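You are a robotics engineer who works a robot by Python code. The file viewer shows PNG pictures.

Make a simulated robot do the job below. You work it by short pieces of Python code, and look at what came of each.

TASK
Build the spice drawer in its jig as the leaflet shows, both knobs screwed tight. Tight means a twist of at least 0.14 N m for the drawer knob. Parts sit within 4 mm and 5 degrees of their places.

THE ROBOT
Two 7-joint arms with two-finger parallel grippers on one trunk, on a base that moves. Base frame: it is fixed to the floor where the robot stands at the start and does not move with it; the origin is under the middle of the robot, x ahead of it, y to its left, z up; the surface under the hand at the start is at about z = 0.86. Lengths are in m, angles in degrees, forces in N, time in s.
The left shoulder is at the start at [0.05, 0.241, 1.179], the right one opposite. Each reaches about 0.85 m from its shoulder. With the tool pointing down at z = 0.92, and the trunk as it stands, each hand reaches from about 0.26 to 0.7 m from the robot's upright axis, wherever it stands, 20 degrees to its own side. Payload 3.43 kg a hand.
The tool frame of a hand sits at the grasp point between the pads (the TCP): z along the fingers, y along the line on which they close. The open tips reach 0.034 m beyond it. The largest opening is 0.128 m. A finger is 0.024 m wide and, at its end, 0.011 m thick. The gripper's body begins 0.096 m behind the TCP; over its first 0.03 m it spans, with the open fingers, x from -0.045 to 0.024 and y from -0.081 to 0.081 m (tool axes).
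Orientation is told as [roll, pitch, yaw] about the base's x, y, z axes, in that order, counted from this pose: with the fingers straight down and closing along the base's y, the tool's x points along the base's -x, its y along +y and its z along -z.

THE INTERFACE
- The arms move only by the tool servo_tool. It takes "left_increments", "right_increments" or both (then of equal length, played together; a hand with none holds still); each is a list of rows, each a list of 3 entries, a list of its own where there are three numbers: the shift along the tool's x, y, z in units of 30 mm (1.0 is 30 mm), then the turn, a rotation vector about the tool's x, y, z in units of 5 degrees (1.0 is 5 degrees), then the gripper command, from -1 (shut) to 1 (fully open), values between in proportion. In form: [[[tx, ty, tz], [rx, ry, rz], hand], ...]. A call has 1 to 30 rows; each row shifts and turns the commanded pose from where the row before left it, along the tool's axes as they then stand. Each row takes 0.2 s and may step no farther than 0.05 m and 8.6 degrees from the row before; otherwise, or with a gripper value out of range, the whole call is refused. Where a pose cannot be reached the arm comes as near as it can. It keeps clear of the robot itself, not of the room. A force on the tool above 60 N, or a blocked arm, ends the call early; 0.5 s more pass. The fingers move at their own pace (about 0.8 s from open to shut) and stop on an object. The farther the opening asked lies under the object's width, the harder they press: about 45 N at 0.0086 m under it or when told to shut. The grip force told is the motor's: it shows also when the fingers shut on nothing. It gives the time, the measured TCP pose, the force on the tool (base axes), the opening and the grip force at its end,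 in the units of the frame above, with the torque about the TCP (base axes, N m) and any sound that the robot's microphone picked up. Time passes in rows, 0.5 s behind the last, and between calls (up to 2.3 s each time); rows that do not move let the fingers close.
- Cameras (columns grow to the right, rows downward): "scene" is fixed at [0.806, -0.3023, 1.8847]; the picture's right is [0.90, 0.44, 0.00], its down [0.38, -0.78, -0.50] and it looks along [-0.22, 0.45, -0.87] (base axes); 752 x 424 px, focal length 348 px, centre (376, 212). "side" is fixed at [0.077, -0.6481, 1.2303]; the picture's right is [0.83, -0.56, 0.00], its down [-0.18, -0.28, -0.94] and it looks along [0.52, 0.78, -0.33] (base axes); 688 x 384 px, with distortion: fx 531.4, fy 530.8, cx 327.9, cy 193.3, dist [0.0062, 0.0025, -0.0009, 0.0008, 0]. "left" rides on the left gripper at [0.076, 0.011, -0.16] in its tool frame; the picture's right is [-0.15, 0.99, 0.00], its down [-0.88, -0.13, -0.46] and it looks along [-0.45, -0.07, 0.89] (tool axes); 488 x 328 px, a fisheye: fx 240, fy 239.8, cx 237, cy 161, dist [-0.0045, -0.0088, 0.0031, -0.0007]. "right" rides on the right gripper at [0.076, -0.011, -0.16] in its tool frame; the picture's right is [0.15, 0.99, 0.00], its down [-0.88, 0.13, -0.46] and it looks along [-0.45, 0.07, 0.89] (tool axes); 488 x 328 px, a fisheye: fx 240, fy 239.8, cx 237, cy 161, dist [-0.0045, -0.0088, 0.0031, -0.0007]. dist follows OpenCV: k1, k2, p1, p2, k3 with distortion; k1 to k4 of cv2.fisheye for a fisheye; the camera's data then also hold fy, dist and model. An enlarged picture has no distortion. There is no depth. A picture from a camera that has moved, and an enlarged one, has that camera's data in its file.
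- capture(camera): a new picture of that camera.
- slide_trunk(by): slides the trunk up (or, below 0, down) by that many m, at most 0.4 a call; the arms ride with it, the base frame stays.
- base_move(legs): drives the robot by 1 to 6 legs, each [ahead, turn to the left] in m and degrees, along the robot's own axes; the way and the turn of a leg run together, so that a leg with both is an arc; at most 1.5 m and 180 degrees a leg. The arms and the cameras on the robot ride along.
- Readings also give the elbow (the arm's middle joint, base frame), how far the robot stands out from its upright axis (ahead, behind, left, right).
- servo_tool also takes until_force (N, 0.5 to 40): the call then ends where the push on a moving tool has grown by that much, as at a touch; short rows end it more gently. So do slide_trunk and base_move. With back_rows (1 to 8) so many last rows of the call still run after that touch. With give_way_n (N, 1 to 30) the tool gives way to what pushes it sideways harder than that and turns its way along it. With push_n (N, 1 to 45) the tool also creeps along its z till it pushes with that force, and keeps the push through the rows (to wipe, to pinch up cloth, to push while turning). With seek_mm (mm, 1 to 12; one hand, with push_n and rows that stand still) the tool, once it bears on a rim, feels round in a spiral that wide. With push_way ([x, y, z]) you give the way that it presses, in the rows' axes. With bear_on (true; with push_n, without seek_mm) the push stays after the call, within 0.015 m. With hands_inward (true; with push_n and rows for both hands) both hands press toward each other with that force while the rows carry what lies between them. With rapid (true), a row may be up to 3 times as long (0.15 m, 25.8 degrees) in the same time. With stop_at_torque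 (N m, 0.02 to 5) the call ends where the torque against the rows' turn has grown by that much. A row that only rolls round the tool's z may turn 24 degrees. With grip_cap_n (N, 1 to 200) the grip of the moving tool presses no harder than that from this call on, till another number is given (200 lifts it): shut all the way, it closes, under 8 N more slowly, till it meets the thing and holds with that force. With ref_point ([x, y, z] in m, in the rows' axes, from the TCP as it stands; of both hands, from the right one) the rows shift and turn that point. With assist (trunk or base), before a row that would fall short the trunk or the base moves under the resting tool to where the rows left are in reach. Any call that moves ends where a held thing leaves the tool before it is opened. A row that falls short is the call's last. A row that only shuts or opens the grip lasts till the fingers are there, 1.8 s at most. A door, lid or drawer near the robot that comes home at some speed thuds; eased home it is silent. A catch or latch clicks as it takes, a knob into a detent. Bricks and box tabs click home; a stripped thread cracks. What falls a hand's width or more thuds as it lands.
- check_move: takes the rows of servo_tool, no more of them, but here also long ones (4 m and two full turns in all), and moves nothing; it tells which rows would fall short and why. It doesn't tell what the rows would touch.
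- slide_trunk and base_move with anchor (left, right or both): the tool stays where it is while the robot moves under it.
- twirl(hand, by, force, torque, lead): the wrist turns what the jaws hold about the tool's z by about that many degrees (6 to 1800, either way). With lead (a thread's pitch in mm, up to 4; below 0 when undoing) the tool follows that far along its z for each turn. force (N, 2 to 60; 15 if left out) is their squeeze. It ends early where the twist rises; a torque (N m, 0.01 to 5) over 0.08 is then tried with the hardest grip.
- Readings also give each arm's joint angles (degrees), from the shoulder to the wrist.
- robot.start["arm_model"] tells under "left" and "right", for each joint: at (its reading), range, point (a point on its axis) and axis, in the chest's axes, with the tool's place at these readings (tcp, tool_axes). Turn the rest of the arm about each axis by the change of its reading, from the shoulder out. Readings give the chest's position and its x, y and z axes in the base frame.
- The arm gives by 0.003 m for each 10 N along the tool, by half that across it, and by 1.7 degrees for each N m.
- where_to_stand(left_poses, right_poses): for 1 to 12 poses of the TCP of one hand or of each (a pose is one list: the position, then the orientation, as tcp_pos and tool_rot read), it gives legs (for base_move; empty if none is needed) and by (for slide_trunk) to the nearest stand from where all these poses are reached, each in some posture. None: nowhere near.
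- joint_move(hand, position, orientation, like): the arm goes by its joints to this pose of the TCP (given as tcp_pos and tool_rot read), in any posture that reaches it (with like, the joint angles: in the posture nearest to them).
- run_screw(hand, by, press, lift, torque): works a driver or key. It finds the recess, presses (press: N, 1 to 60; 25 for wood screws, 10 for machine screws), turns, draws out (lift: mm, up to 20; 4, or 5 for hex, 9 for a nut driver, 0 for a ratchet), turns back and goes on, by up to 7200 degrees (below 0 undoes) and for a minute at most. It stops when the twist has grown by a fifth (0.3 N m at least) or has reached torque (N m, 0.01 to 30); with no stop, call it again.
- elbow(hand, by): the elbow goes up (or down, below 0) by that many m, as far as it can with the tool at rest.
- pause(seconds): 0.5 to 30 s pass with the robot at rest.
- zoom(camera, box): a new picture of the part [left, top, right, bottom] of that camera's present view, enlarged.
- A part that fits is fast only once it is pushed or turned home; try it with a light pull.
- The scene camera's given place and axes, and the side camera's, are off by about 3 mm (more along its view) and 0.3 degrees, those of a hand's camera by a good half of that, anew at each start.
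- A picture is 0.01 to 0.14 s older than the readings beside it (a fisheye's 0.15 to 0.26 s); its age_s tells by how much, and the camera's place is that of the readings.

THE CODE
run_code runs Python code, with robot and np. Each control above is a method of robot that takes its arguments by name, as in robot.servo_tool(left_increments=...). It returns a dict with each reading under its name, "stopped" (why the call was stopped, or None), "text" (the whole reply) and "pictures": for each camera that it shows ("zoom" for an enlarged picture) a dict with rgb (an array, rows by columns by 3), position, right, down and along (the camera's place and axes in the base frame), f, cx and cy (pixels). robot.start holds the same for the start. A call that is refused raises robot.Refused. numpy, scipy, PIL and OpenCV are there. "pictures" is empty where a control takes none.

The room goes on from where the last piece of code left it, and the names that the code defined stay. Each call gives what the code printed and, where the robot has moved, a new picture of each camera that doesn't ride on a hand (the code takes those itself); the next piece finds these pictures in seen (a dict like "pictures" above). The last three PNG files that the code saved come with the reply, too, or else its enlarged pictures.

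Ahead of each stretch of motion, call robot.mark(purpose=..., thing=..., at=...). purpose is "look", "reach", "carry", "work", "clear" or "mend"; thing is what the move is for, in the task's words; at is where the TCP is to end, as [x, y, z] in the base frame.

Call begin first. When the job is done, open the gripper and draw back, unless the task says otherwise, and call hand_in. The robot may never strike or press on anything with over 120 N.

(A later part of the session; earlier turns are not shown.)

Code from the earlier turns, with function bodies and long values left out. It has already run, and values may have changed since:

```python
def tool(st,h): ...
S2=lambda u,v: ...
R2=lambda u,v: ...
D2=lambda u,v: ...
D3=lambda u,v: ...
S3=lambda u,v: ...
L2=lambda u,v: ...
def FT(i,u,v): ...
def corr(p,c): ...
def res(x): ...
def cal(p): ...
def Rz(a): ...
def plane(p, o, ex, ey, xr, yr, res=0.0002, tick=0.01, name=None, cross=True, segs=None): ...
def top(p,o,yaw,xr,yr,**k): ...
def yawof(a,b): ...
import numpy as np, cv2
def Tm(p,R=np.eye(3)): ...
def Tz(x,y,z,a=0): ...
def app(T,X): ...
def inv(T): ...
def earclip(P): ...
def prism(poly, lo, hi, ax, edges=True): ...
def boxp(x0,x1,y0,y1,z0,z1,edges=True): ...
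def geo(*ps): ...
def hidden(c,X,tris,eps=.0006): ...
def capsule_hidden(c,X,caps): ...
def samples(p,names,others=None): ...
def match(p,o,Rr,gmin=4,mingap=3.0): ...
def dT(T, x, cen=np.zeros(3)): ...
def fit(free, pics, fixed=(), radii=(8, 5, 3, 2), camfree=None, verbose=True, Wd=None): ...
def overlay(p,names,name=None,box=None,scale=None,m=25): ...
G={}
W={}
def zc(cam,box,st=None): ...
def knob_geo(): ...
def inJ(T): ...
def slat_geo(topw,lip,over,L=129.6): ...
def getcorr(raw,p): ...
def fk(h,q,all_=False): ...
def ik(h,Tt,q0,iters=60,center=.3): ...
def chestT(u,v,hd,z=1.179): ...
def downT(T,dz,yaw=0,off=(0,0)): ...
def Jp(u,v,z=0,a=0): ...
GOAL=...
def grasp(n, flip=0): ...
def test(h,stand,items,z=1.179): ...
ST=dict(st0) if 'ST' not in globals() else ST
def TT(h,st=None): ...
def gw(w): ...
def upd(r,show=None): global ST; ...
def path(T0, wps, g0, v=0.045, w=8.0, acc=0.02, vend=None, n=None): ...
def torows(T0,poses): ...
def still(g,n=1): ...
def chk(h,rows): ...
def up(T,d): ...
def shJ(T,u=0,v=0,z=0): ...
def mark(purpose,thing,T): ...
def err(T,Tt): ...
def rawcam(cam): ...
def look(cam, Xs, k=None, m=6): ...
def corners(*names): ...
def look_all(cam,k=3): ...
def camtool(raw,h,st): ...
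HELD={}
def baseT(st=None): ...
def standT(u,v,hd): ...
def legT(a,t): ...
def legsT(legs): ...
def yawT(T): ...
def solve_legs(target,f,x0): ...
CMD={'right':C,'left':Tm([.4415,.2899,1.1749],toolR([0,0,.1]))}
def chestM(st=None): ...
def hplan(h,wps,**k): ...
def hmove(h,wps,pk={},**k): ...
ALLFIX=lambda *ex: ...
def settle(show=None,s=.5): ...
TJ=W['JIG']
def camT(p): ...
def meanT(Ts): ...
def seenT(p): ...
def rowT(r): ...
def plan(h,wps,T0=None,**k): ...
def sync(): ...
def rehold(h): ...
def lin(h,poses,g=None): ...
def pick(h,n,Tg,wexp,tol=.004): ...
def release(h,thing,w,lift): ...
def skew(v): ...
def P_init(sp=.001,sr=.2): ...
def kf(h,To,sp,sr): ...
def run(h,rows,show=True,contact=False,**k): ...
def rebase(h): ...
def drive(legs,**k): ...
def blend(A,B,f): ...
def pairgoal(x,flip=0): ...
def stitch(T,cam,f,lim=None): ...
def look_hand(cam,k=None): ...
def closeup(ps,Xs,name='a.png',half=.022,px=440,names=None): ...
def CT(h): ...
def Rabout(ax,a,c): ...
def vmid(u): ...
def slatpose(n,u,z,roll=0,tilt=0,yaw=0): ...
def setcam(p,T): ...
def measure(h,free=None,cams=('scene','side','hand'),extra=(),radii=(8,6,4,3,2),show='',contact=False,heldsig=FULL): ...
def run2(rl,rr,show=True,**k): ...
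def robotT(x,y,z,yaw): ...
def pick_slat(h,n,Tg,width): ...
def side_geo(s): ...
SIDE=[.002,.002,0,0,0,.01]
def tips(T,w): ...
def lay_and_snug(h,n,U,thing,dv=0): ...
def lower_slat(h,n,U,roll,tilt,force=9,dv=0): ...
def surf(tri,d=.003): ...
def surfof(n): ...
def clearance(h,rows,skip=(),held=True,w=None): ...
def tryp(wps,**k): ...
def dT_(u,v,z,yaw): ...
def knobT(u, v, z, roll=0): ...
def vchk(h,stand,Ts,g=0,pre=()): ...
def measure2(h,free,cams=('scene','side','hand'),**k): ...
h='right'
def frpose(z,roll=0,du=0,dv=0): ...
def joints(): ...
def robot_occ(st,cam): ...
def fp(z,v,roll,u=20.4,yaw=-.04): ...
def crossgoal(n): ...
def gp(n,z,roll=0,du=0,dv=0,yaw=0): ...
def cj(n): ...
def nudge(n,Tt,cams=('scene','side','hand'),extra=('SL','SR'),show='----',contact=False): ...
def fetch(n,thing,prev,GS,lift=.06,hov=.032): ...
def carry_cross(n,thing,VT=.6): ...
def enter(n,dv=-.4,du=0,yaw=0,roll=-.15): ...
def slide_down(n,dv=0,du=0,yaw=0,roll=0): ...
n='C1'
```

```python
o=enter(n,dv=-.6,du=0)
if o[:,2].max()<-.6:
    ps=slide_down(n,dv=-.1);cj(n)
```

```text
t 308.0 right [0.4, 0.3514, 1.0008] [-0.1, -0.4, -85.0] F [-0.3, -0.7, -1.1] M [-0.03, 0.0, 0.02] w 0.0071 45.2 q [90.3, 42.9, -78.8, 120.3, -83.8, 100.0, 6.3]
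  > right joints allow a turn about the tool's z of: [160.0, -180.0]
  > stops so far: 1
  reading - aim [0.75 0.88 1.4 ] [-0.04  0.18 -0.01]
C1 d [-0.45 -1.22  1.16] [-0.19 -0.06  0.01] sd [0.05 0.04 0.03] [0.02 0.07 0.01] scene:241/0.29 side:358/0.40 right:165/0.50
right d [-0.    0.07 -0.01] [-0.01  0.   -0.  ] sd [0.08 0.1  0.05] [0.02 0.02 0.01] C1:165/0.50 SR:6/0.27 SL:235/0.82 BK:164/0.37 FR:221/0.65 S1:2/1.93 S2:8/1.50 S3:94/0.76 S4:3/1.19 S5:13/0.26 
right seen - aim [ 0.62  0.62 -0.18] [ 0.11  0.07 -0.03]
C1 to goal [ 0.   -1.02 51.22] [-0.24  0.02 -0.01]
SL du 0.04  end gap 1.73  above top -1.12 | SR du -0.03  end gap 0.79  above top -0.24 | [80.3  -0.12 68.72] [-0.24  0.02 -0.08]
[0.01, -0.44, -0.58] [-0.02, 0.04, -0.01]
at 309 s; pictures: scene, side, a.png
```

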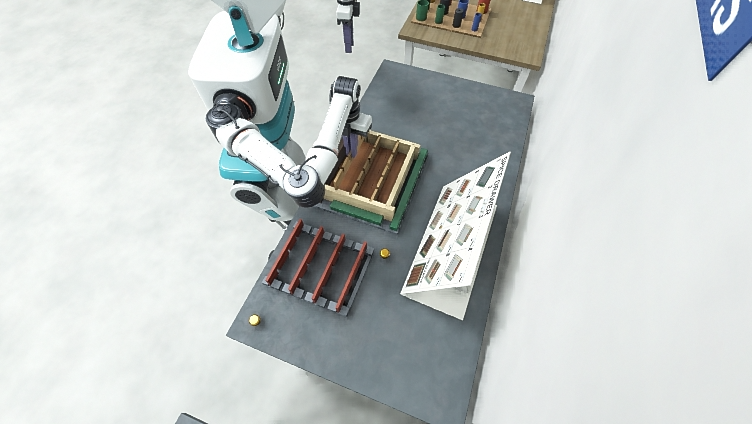

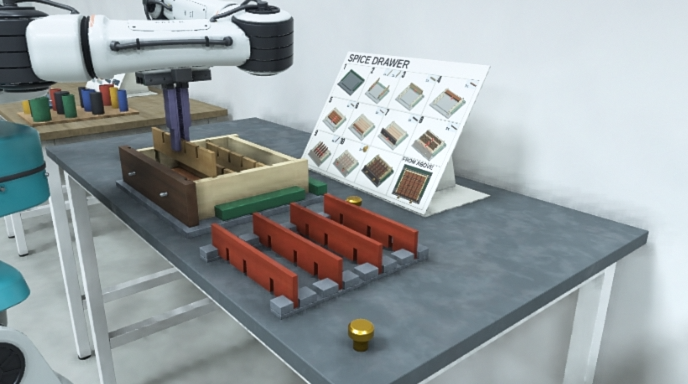

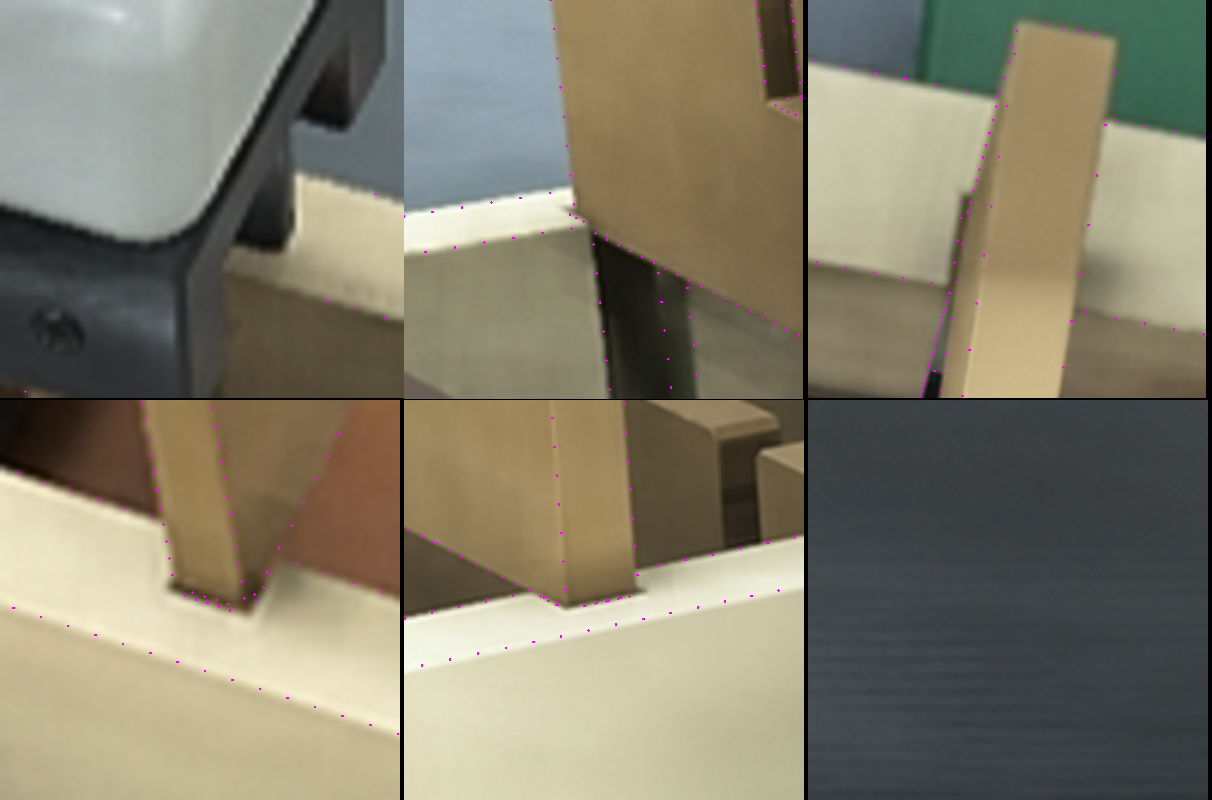

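```python
ps=slide_down(n,dv=-.2);cj(n)
```

```text
t 312.0 right [0.4, 0.3518, 0.9485] [0.1, -0.1, -85.0] F [0.4, -0.5, 0.3] M [0.1, 0.0, 0.01] w 0.0071 44.9 q [84.6, 43.5, -82.5, 121.6, -91.4, 95.3, 6.1]
STOPPED stopped in row 15 (right hand): the force on the tool changed by as much as was asked; the commanded pose now lies on the row's line, as far along as the tool got
  > right joints allow a turn about the tool's z of: [160.0, -170.0]
  > stops so far: 1
  > stopped in row 15 (right hand): the force on the tool changed by as much as was asked; the commanded pose now lies on the row's line, as far along as the tool got
  reading - aim [0.81 0.7  0.  ] [ 0.02  0.   -0.02]
(array([80.3 ,  0.7 , 17.82]), array([-0.  ,  0.  , -0.07]))
C1 d [-0.61 -0.73  0.15] [-0.14 -0.13 -0.08] sd [0.08 0.05 0.04] [0.03 0.11 0.02] scene:181/0.51 side:192/0.47 right:155/0.65
right d [-0.12  0.01  0.03] [-0.01 -0.02 -0.02] sd [0.08 0.08 0.05] [0.02 0.02 0.02] C1:155/0.65 SL:196/1.25 BK:54/0.34 FR:143/0.90 S2:1/2.66 S3:76/0.77 S6:74/0.77 C2:207/0.81 C3:295/0.82 JIG:16/
right seen - aim [ 0.45  1.11 -0.18] [ 0.16 -0.12  0.09]
C1 to goal [-0.1   0.4   0.32] [-0.   -0.21  0.02]
[-0.37, -0.68, 0.35] [0.11, 0.0, -0.05]
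SL du -0.14  end gap 0.30  above top -51.47 | SR du -0.06  end gap 2.21  above top -51.70 | [80.2   1.3  17.82] [-0.   -0.21 -0.05]
at 312 s; pictures: scene, side, a.png, b.png
```

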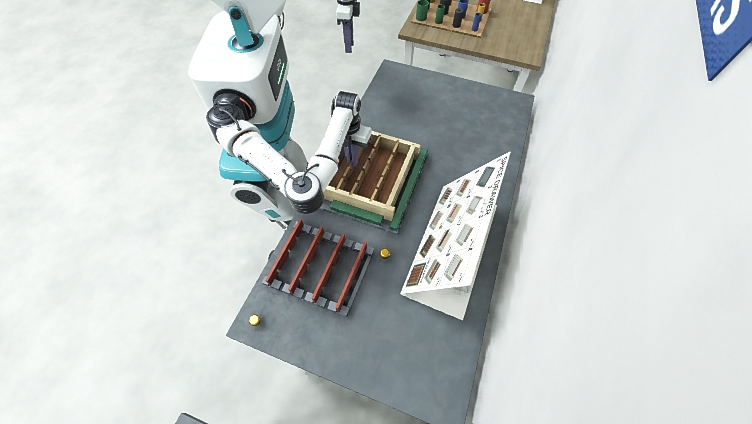

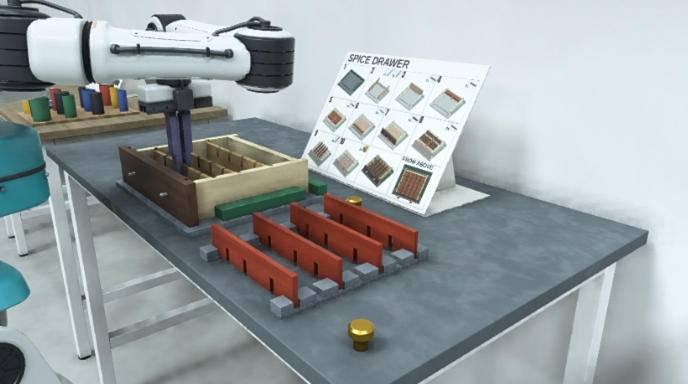

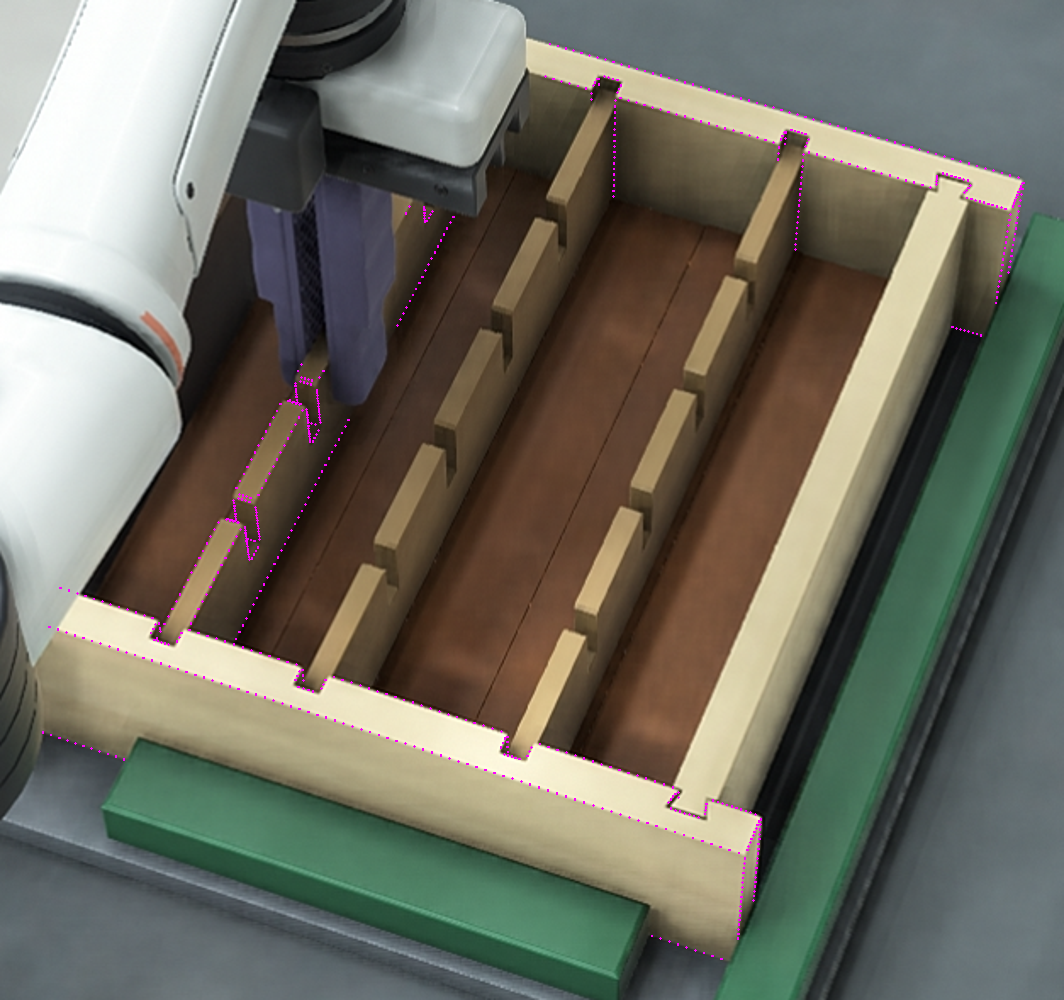

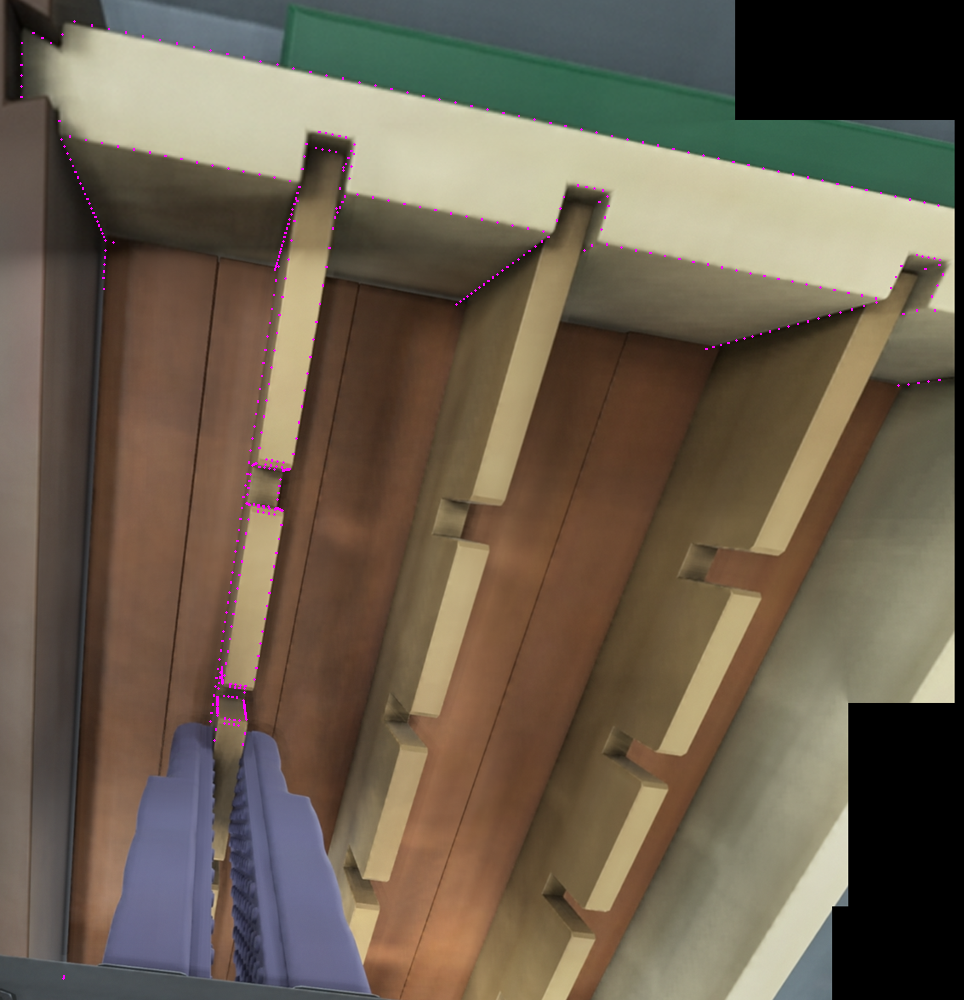

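```python
W['C1']=Jp(80.2,1.3,17.7,-.05)
LF={'L1':0,'L2':1,'L3':0,'L4':1};LV={'L1':.078,'L2':.026,'L3':-.026,'L4':-.078}
n='L1';print(inJ(W[n]@grasp(n,LF[n])))
if fetch(n,'first long divider','third cross divider',grasp(n,LF[n]),lift=.065):
    print(err(CMD[h],W[n]@grasp(n,LF[n])))
    CR=[.001,.002,.0003,0,.01,.004]
    ps=measure(h,free={'C1':CR,'C2':CR,'C3':CR,'FR':SIDE,'BK':SIDE,'SL':SIDE,'SR':SIDE},cams=('scene','side','left'),show='c--')
    for k in('C1','C2','C3','FR','BK','SL','SR'): print(k,inJ(W[k]))
```

```text
(array([   9.76, -390.37,   53.6 ]), array([180.  ,   0.  ,  89.98]))
14 rows: every row is in reach
  clear: finger-C1 6@1, finger-L1 13@14, finger-FR 23@1, finger-C2 24@1, finger-S6 28@1, finger-S5 28@1, finger-S4 28@1
t 316.3 right [0.364, -0.0433, 0.9584] [0.1, -0.1, -85.0] F [0.3, -0.5, -0.4] M [-0.02, -0.01, 0.03] w 0.0197 0.1 q [84.3, 126.8, -83.0, 130.3, -85.9, 89.6, -68.0]
  > right joints allow a turn about the tool's z of: [240.0, -100.0]
  > stops so far: 1
  reading - aim [0.28 1.11 1.27] [-0.1  -0.1  -0.07]
L1 d [-0.02 -0.03  0.01] [ 0.03 -0.03  0.01] sd [0.03 0.04 0.04] [0.03 0.06 0.02] scene:231/0.24 side:290/0.35 right:170/0.27
right d [-0.07  0.08  0.02] [-0.01 -0.01  0.01] sd [0.1  0.18 0.09] [0.03 0.02 0.02] L1:170/0.27 L2:245/0.23 L3:292/0.34 L4:196/0.33
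right seen - aim [0.92 0.3  0.47] [-0.07 -0.02 -0.08]
L1 to goal [-130.76 -448.39  -23.19] [  0.04  -0.   -90.01]
(array([   9.74, -370.39,   -6.09]), array([  0.03,   0.03, -90.01]))
(array([ 0.15,  0.12, 32.88]), array([-0.03,  0.02, -0.01]))
C1 d [-0.03 -0.25  0.18] [ 0.   -0.28 -0.01] sd [0.09 0.08 0.03] [0.   0.13 0.02] scene:338/0.45 side:273/0.45 left:25/0.15
C2 d [-0.05 -0.12  0.13] [ 0.   -0.32 -0.17] sd [0.11 0.07 0.04] [0.   0.15 0.02] scene:273/0.41 side:240/0.48 left:44/0.39
C3 d [-0.26 -0.4   0.11] [ 0.   -0.01 -0.05] sd [0.14 0.15 0.12] [0.   0.19 0.04] scene:177/0.30 side:1/0.15 left:53/0.60
FR d [-0.03  0.08  0.  ] [0. 0. 0.] sd [0.03 0.06 0.  ] [0.   0.   0.01] scene:339/0.37 side:468/0.45 left:130/0.41
BK d [-0.32 -0.43  0.  ] [ 0.    0.   -0.03] sd [0.14 1.04 0.  ] [0.   0.   0.05] scene:247/0.29 side:34/0.23
SL d [-0.16 -0.14  0.  ] [ 0.    0.   -0.09] sd [0.05 0.06 0.  ] [0.   0.   0.04] scene:237/0.32 side:130/0.54 left:111/0.33
SR d [-0.02  0.05  0.  ] [0.   0.   0.01] sd [0.07 0.05 0.  ] [0.   0.   0.03] scene:236/0.37 side:130/0.56
left d [0.4  0.01 0.47] [ 0.04  0.07 -0.06] sd [0.43 0.38 0.34] [0.04 0.05 0.04] C1:25/0.15 C2:44/0.39 C3:53/0.60 FR:130/0.41 SL:111/0.33 S3:1/0.26 JIG:408/0.88
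left seen - aim [0.15 0.   0.19] [ 0.   -0.05 -0.05]
C1 to goal [-0.15  0.16  0.38] [-0.02 -0.27  0.01]
C2 to goal [0.02 0.26 0.33] [-0.03 -0.32 -0.08]
C3 to goal [0.17 0.4  0.31] [-0.   -0.01  0.01]
FR to goal [0.46 0.57 0.  ] [ 0.    0.   -0.01]
BK to goal [ 0.33 -0.8   0.  ] [ 0.    0.   -0.06]
SL to goal [-0.21 -0.11 -0.22] [ 0.    0.   -0.24]
SR to goal [-0.38  0.21  0.02] [ 0.    0.   -0.25]
C1 (array([80.15,  1.06, 17.88]), array([-0.02, -0.27, -0.06]))
C2 (array([130.5 ,   0.87,  17.83]), array([-0.03, -0.32, -0.11]))
C3 (array([200.56,   0.23,  17.81]), array([-0.  , -0.01, -0.03]))
FR (array([20.94,  0.34,  0.1 ]), array([ 0.  ,  0.  , -0.03]))
BK (array([258.07,  -1.08,   0.1 ]), array([   0.,    0., -180.]))
SL (array([155.29, 137.79,  -0.12]), array([ 0.  ,  0.  , -0.24]))
SR (array([ 155.12, -137.69,    0.12]), array([ 0.  ,  0.  , -0.25]))
at 317 s; pictures: scene, side, a.png, b.png, c.png
```

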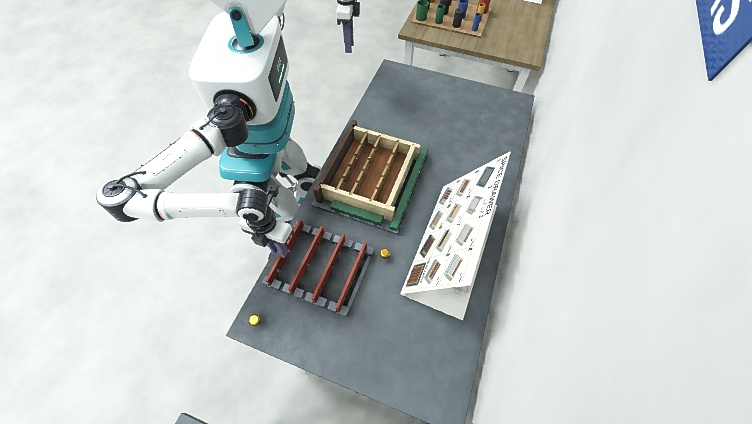

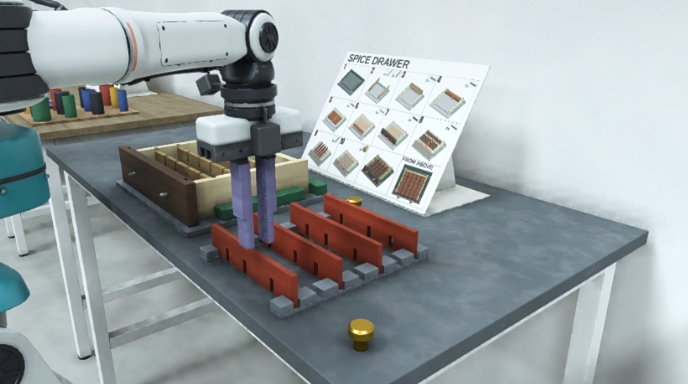

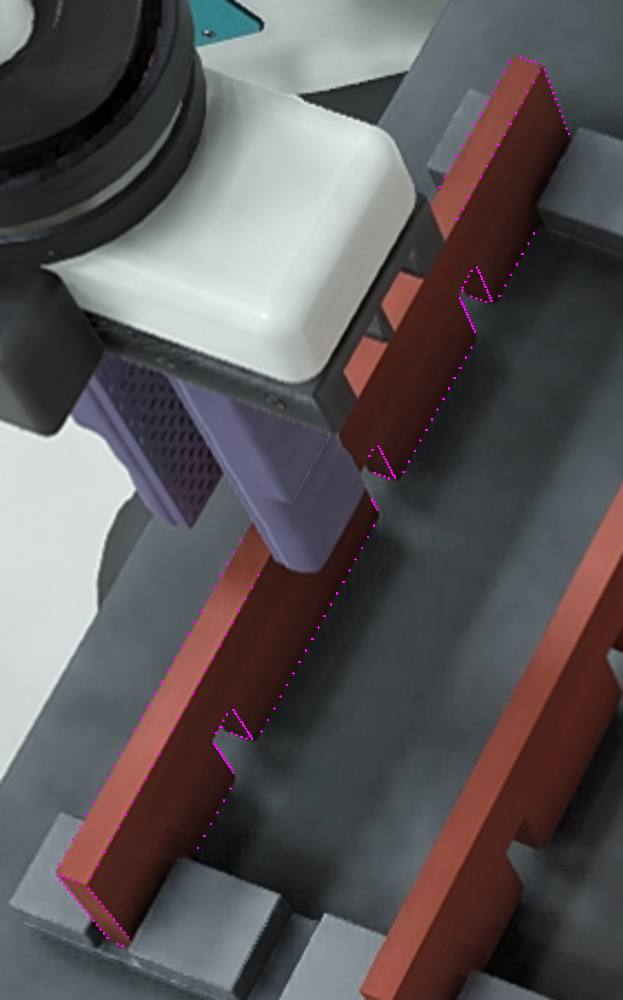

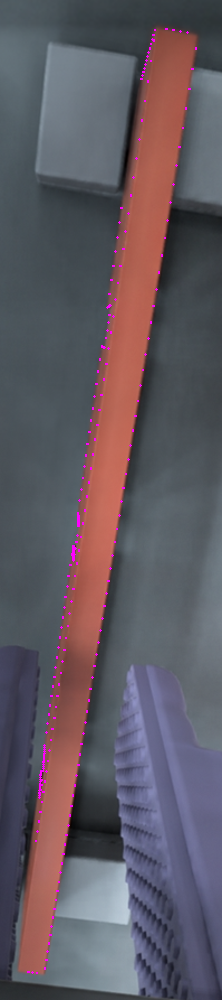

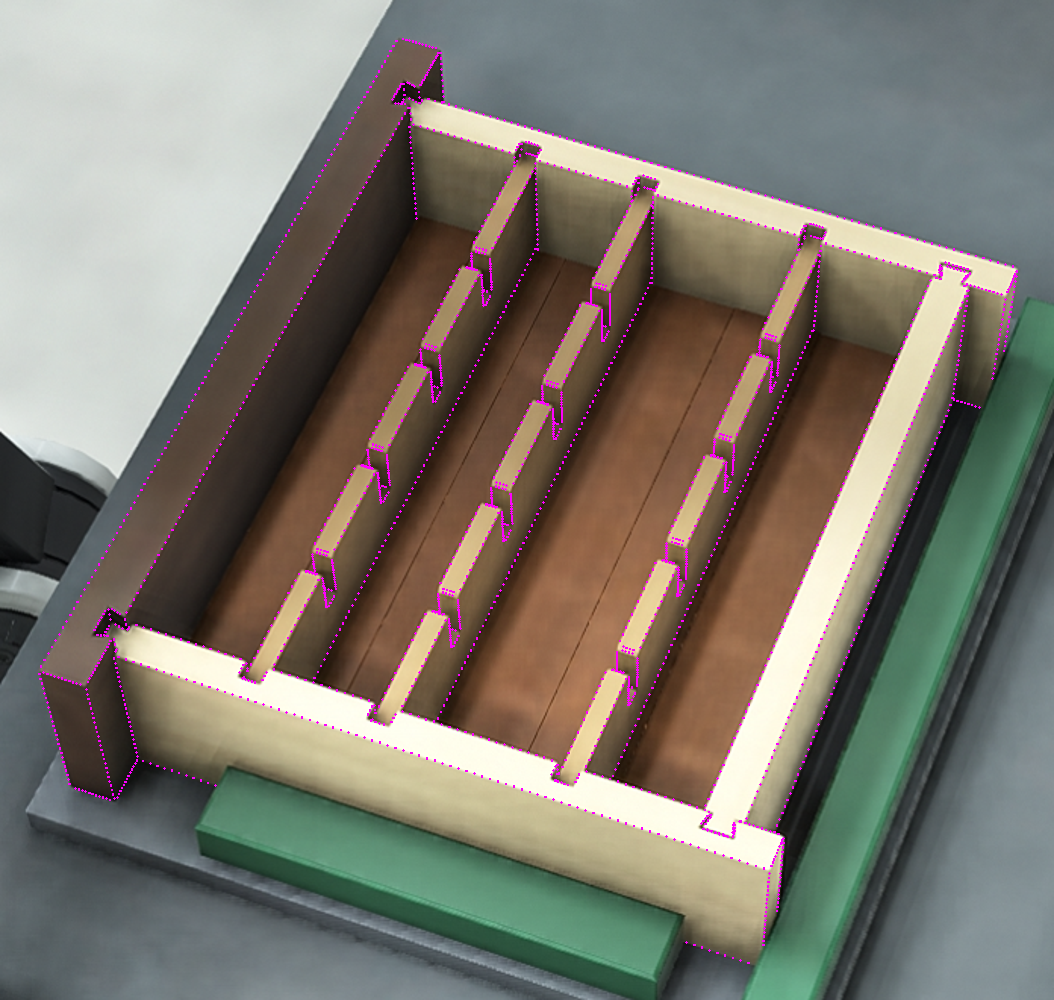

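```python
LX={'C1':-.060,'C2':-.010,'C3':.060}
def longgoal(n):
    P=np.array([app(inv(TJ)@W[c],[0,LV[n],.03]) for c in LX]);x=np.array(list(LX.values()))
    b,a=np.polyfit(x,P[:,1],1);u=np.mean(P[:,0]-x)
    GOAL[n]=Jp(u*1000,a*1000,17.5,np.degrees(b));return GOAL[n]
def lp(n,z,pitch=0,du=0,dv=0,yaw=0): return shJ(GOAL[n],du,dv,z-17.5)@Tz(0,0,0,yaw)@Rabout('y',pitch,[0,0,0])
def lj(n):
    o=[]
    for c,x in LX.items():
        d=app(inv(W[c])@W[n],[x,0,0])*1000;o.append([d[0],d[1]-LV[n]*1000,d[2]]);print(c,'du %.2f dv %.2f z %.1f'%tuple(o[-1]),end=' | ')
    a=app(inv(W['FR'])@W[n],[-.109,0,0])[0]*1000-9.2;b=app(inv(W['BK'])@W[n],[.109,0,0])[0]*1000-7.5
    print('gaps %.2f %.2f'%(a,b),*inJ(W[n]));return np.array(o)
def carry_long(n,thing):
    Tg=W[n]@grasp(n,LF[n])
    ok=pick(h,n,Tg,.0079)
    if not ok: return
    longgoal(n)
    rows=hplan(h,[(up(W[n],.018),.006),(up(W[n],.112),.03),(lp(n,106),.012),(lp(n,84),0)]);r=chk(h,rows);clearance(h,rows)
    if 'every row' not in r['text']: return
    mark('carry',thing,GOAL[n]@inv(HELD[h][1]))
    r=run(h,rows);sync()
    ps=measure(h,extra=['C1','C2','C3','FR','BK'],show='acb');lj(n);return ps
V=np.unique(np.round(G['BK']['tri'].reshape(-1,3)*1000,2),axis=0);print(V[:,0].min(),V[:,0].max())
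ps=carry_long(n,'first long divider')
```

```text
-7.5 7.5
t 318.6 right [0.3631, -0.0433, 0.9246] [0.1, -0.1, -85.0] F [0.3, 0.7, -0.1] M [0.01, -0.02, 0.04] w 0.007 44.7 q [85.3, 126.2, -91.9, 130.2, -91.6, 83.9, -67.7]
  > right joints allow a turn about the tool's z of: [240.0, -100.0]
  > stops so far: 1
  reading - aim [-0.56  1.24 -0.54] [-0.13 -0.07 -0.08]
grip 0.007 True
17 rows: every row is in reach
  clear: part-RACK 0@1, part-FR 7@17, part-TABLE 10@1, part-BK 15@17, part-C3 21@17, part-C2 21@17, part-C1 21@17
t 322.4 right [0.4721, 0.4375, 1.0147] [-0.2, -0.4, 4.9] F [0.4, -0.6, -0.5] M [-0.02, 0.02, -0.01] w 0.007 45.3 q [93.7, 27.3, -81.7, 93.2, -86.5, 99.9, -95.2]
  > right joints allow a turn about the tool's z of: [270.0, -70.0]
  > stops so far: 1
  reading - aim [ 0.1   1.51 -0.44] [-0.2  -0.4   0.22]
L1 d [ 0.27 -0.47  0.37] [0.12 0.1  0.04] sd [0.03 0.06 0.05] [0.08 0.04 0.04] scene:153/0.49 side:299/0.23 right:121/0.42
right d [0.02 0.02 0.02] [-0.01  0.01 -0.  ] sd [0.1  0.09 0.06] [0.02 0.02 0.01] L1:121/0.42 SR:203/0.69 SL:207/0.66 BK:128/0.69 FR:194/1.22 S1:16/2.08 S2:10/0.52 S3:61/0.45 S4:9/2.42 S5:1/0.
right seen - aim [ 0.11  2.19 -0.15] [-0.22 -0.34  0.21]
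L1 to goal [ 0.69  1.42 66.62] [-0.09 -0.26  0.26]
C1 du 1.17 dv 1.20 z 66.0 | C2 du 0.80 dv 1.25 z 66.3 | C3 du 0.49 dv 1.73 z 66.6 | gaps 1.89 0.49 [141.08  80.12  84.12] [-0.09 -0.26 -0.15]
at 323 s; pictures: scene, side, a.png, c.png, b.png
```

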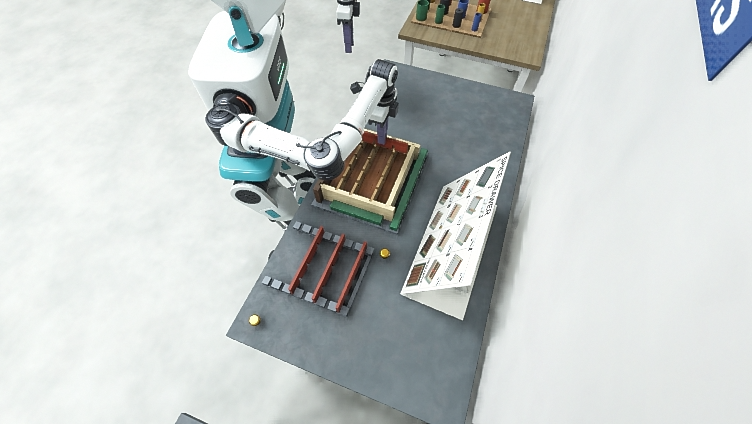

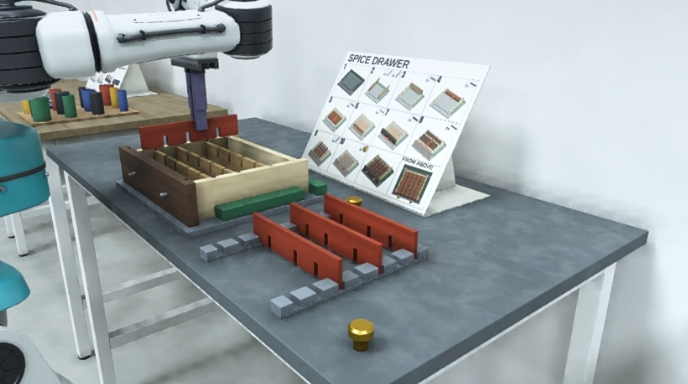

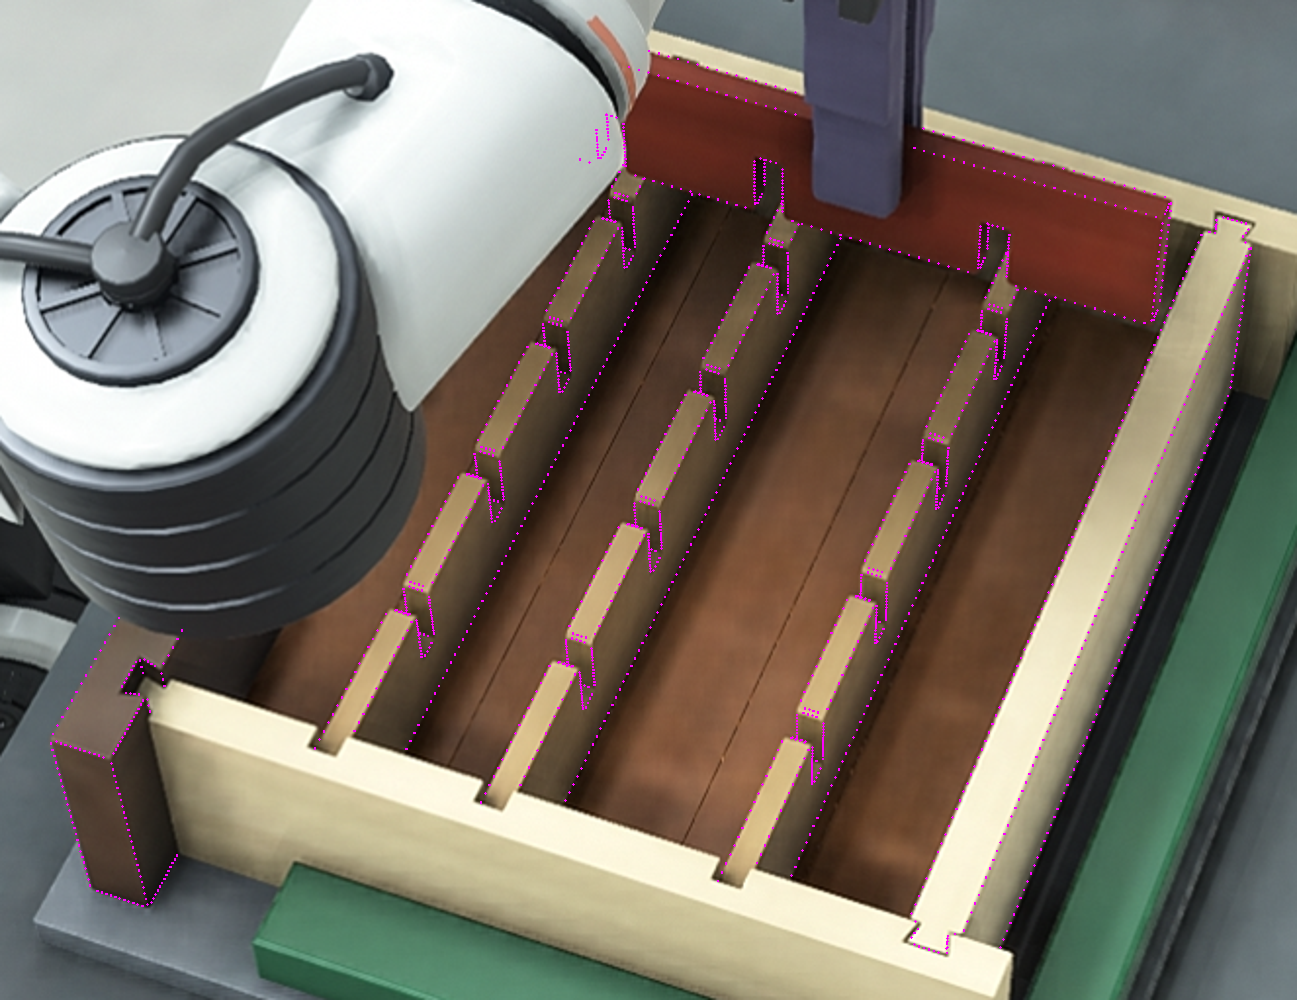

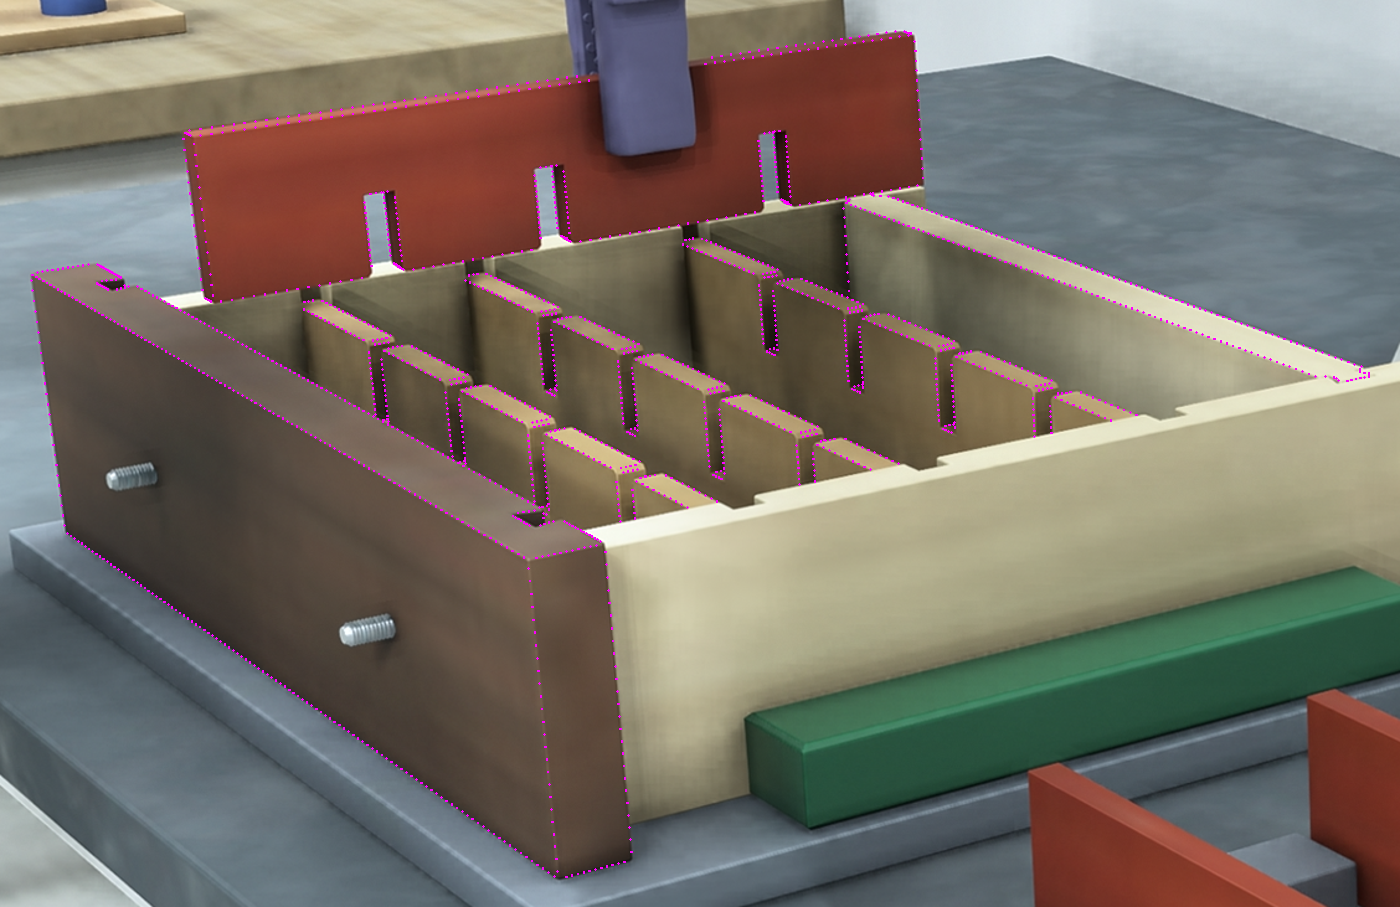

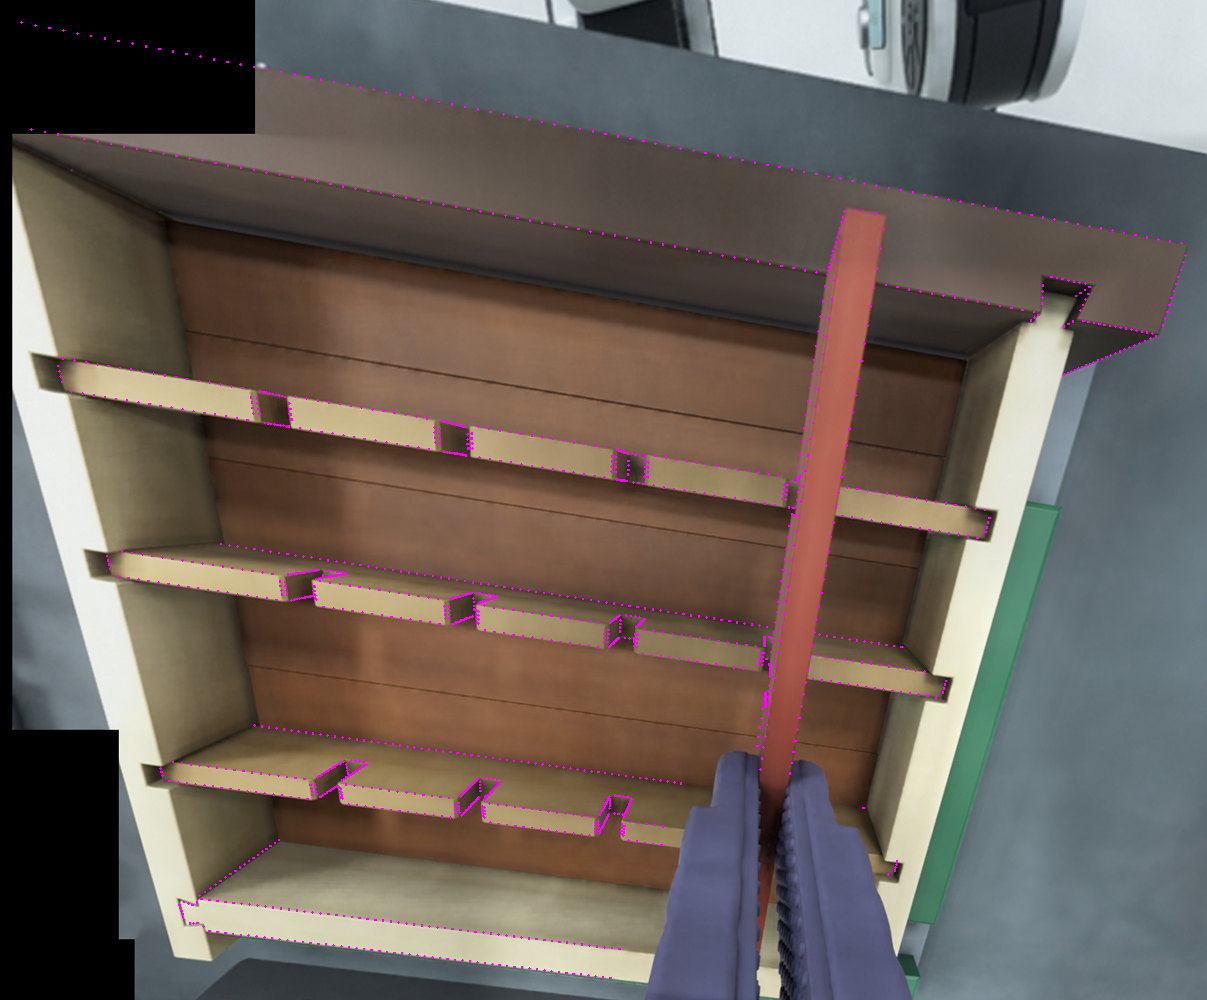

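```python
def long_mid(n,du=0,dv=-.2):
    A=lp(n,79,0,du,dv)
    poses=[blend(W[n],A,.6),A]+[lp(n,z,0,du,dv) for z in(75,71,67,63,59,54,49,45.5,43)]
    r=run(h,lin(h,poses),contact=True,until_force=4)
    ps=measure(h,extra=['C1','C2','C3','FR','BK'],show='-ab',contact=True);print(ST['right_mean force'],ST['right_ft_torque']);return lj(n)
o=long_mid(n)
```

```text
t 325.5 right [0.472, 0.4346, 0.9739] [0.1, 0.2, 4.4] F [1.5, -1.0, 0.8] M [0.03, -0.08, 0.04] w 0.007 44.7 q [89.6, 28.4, -83.6, 94.8, -89.7, 96.1, -94.6]
  > right joints allow a turn about the tool's z of: [260.0, -70.0]
  > stops so far: 1
  reading - aim [0.24 0.14 0.13] [ 0.03 -0.03 -0.04]
L1 d [-0.45 -1.73 -0.01] [ 0.1   0.38 -0.17] sd [0.05 0.06 0.05] [0.09 0.04 0.04] scene:127/0.25 side:183/0.19 right:117/0.60
right d [-0.17  0.06  0.03] [-0.01 -0.04 -0.  ] sd [0.09 0.1  0.05] [0.03 0.02 0.01] L1:117/0.60 SR:30/1.46 SL:201/0.78 BK:16/2.26 FR:176/0.80 S1:1/2.75 S2:11/1.45 S3:58/0.54 S5:1/1.43 S6:69/1.50
right seen - aim [-0.24  1.67  0.62] [ 0.1  -0.19  0.  ]
L1 to goal [-0.67 -0.08 26.07] [ 0.2   0.16 -0.19]
[2.49, -0.04, 0.41] [-0.02, -0.17, 0.03]
C1 du -0.39 dv 0.18 z 25.9 | C2 du -0.79 dv -0.16 z 25.8 | C3 du -0.88 dv -0.23 z 25.6 | gaps 0.53 1.86 [139.71  78.62  43.57] [ 0.2   0.16 -0.6 ]
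at 326 s; pictures: scene, side, a.png, b.png
```

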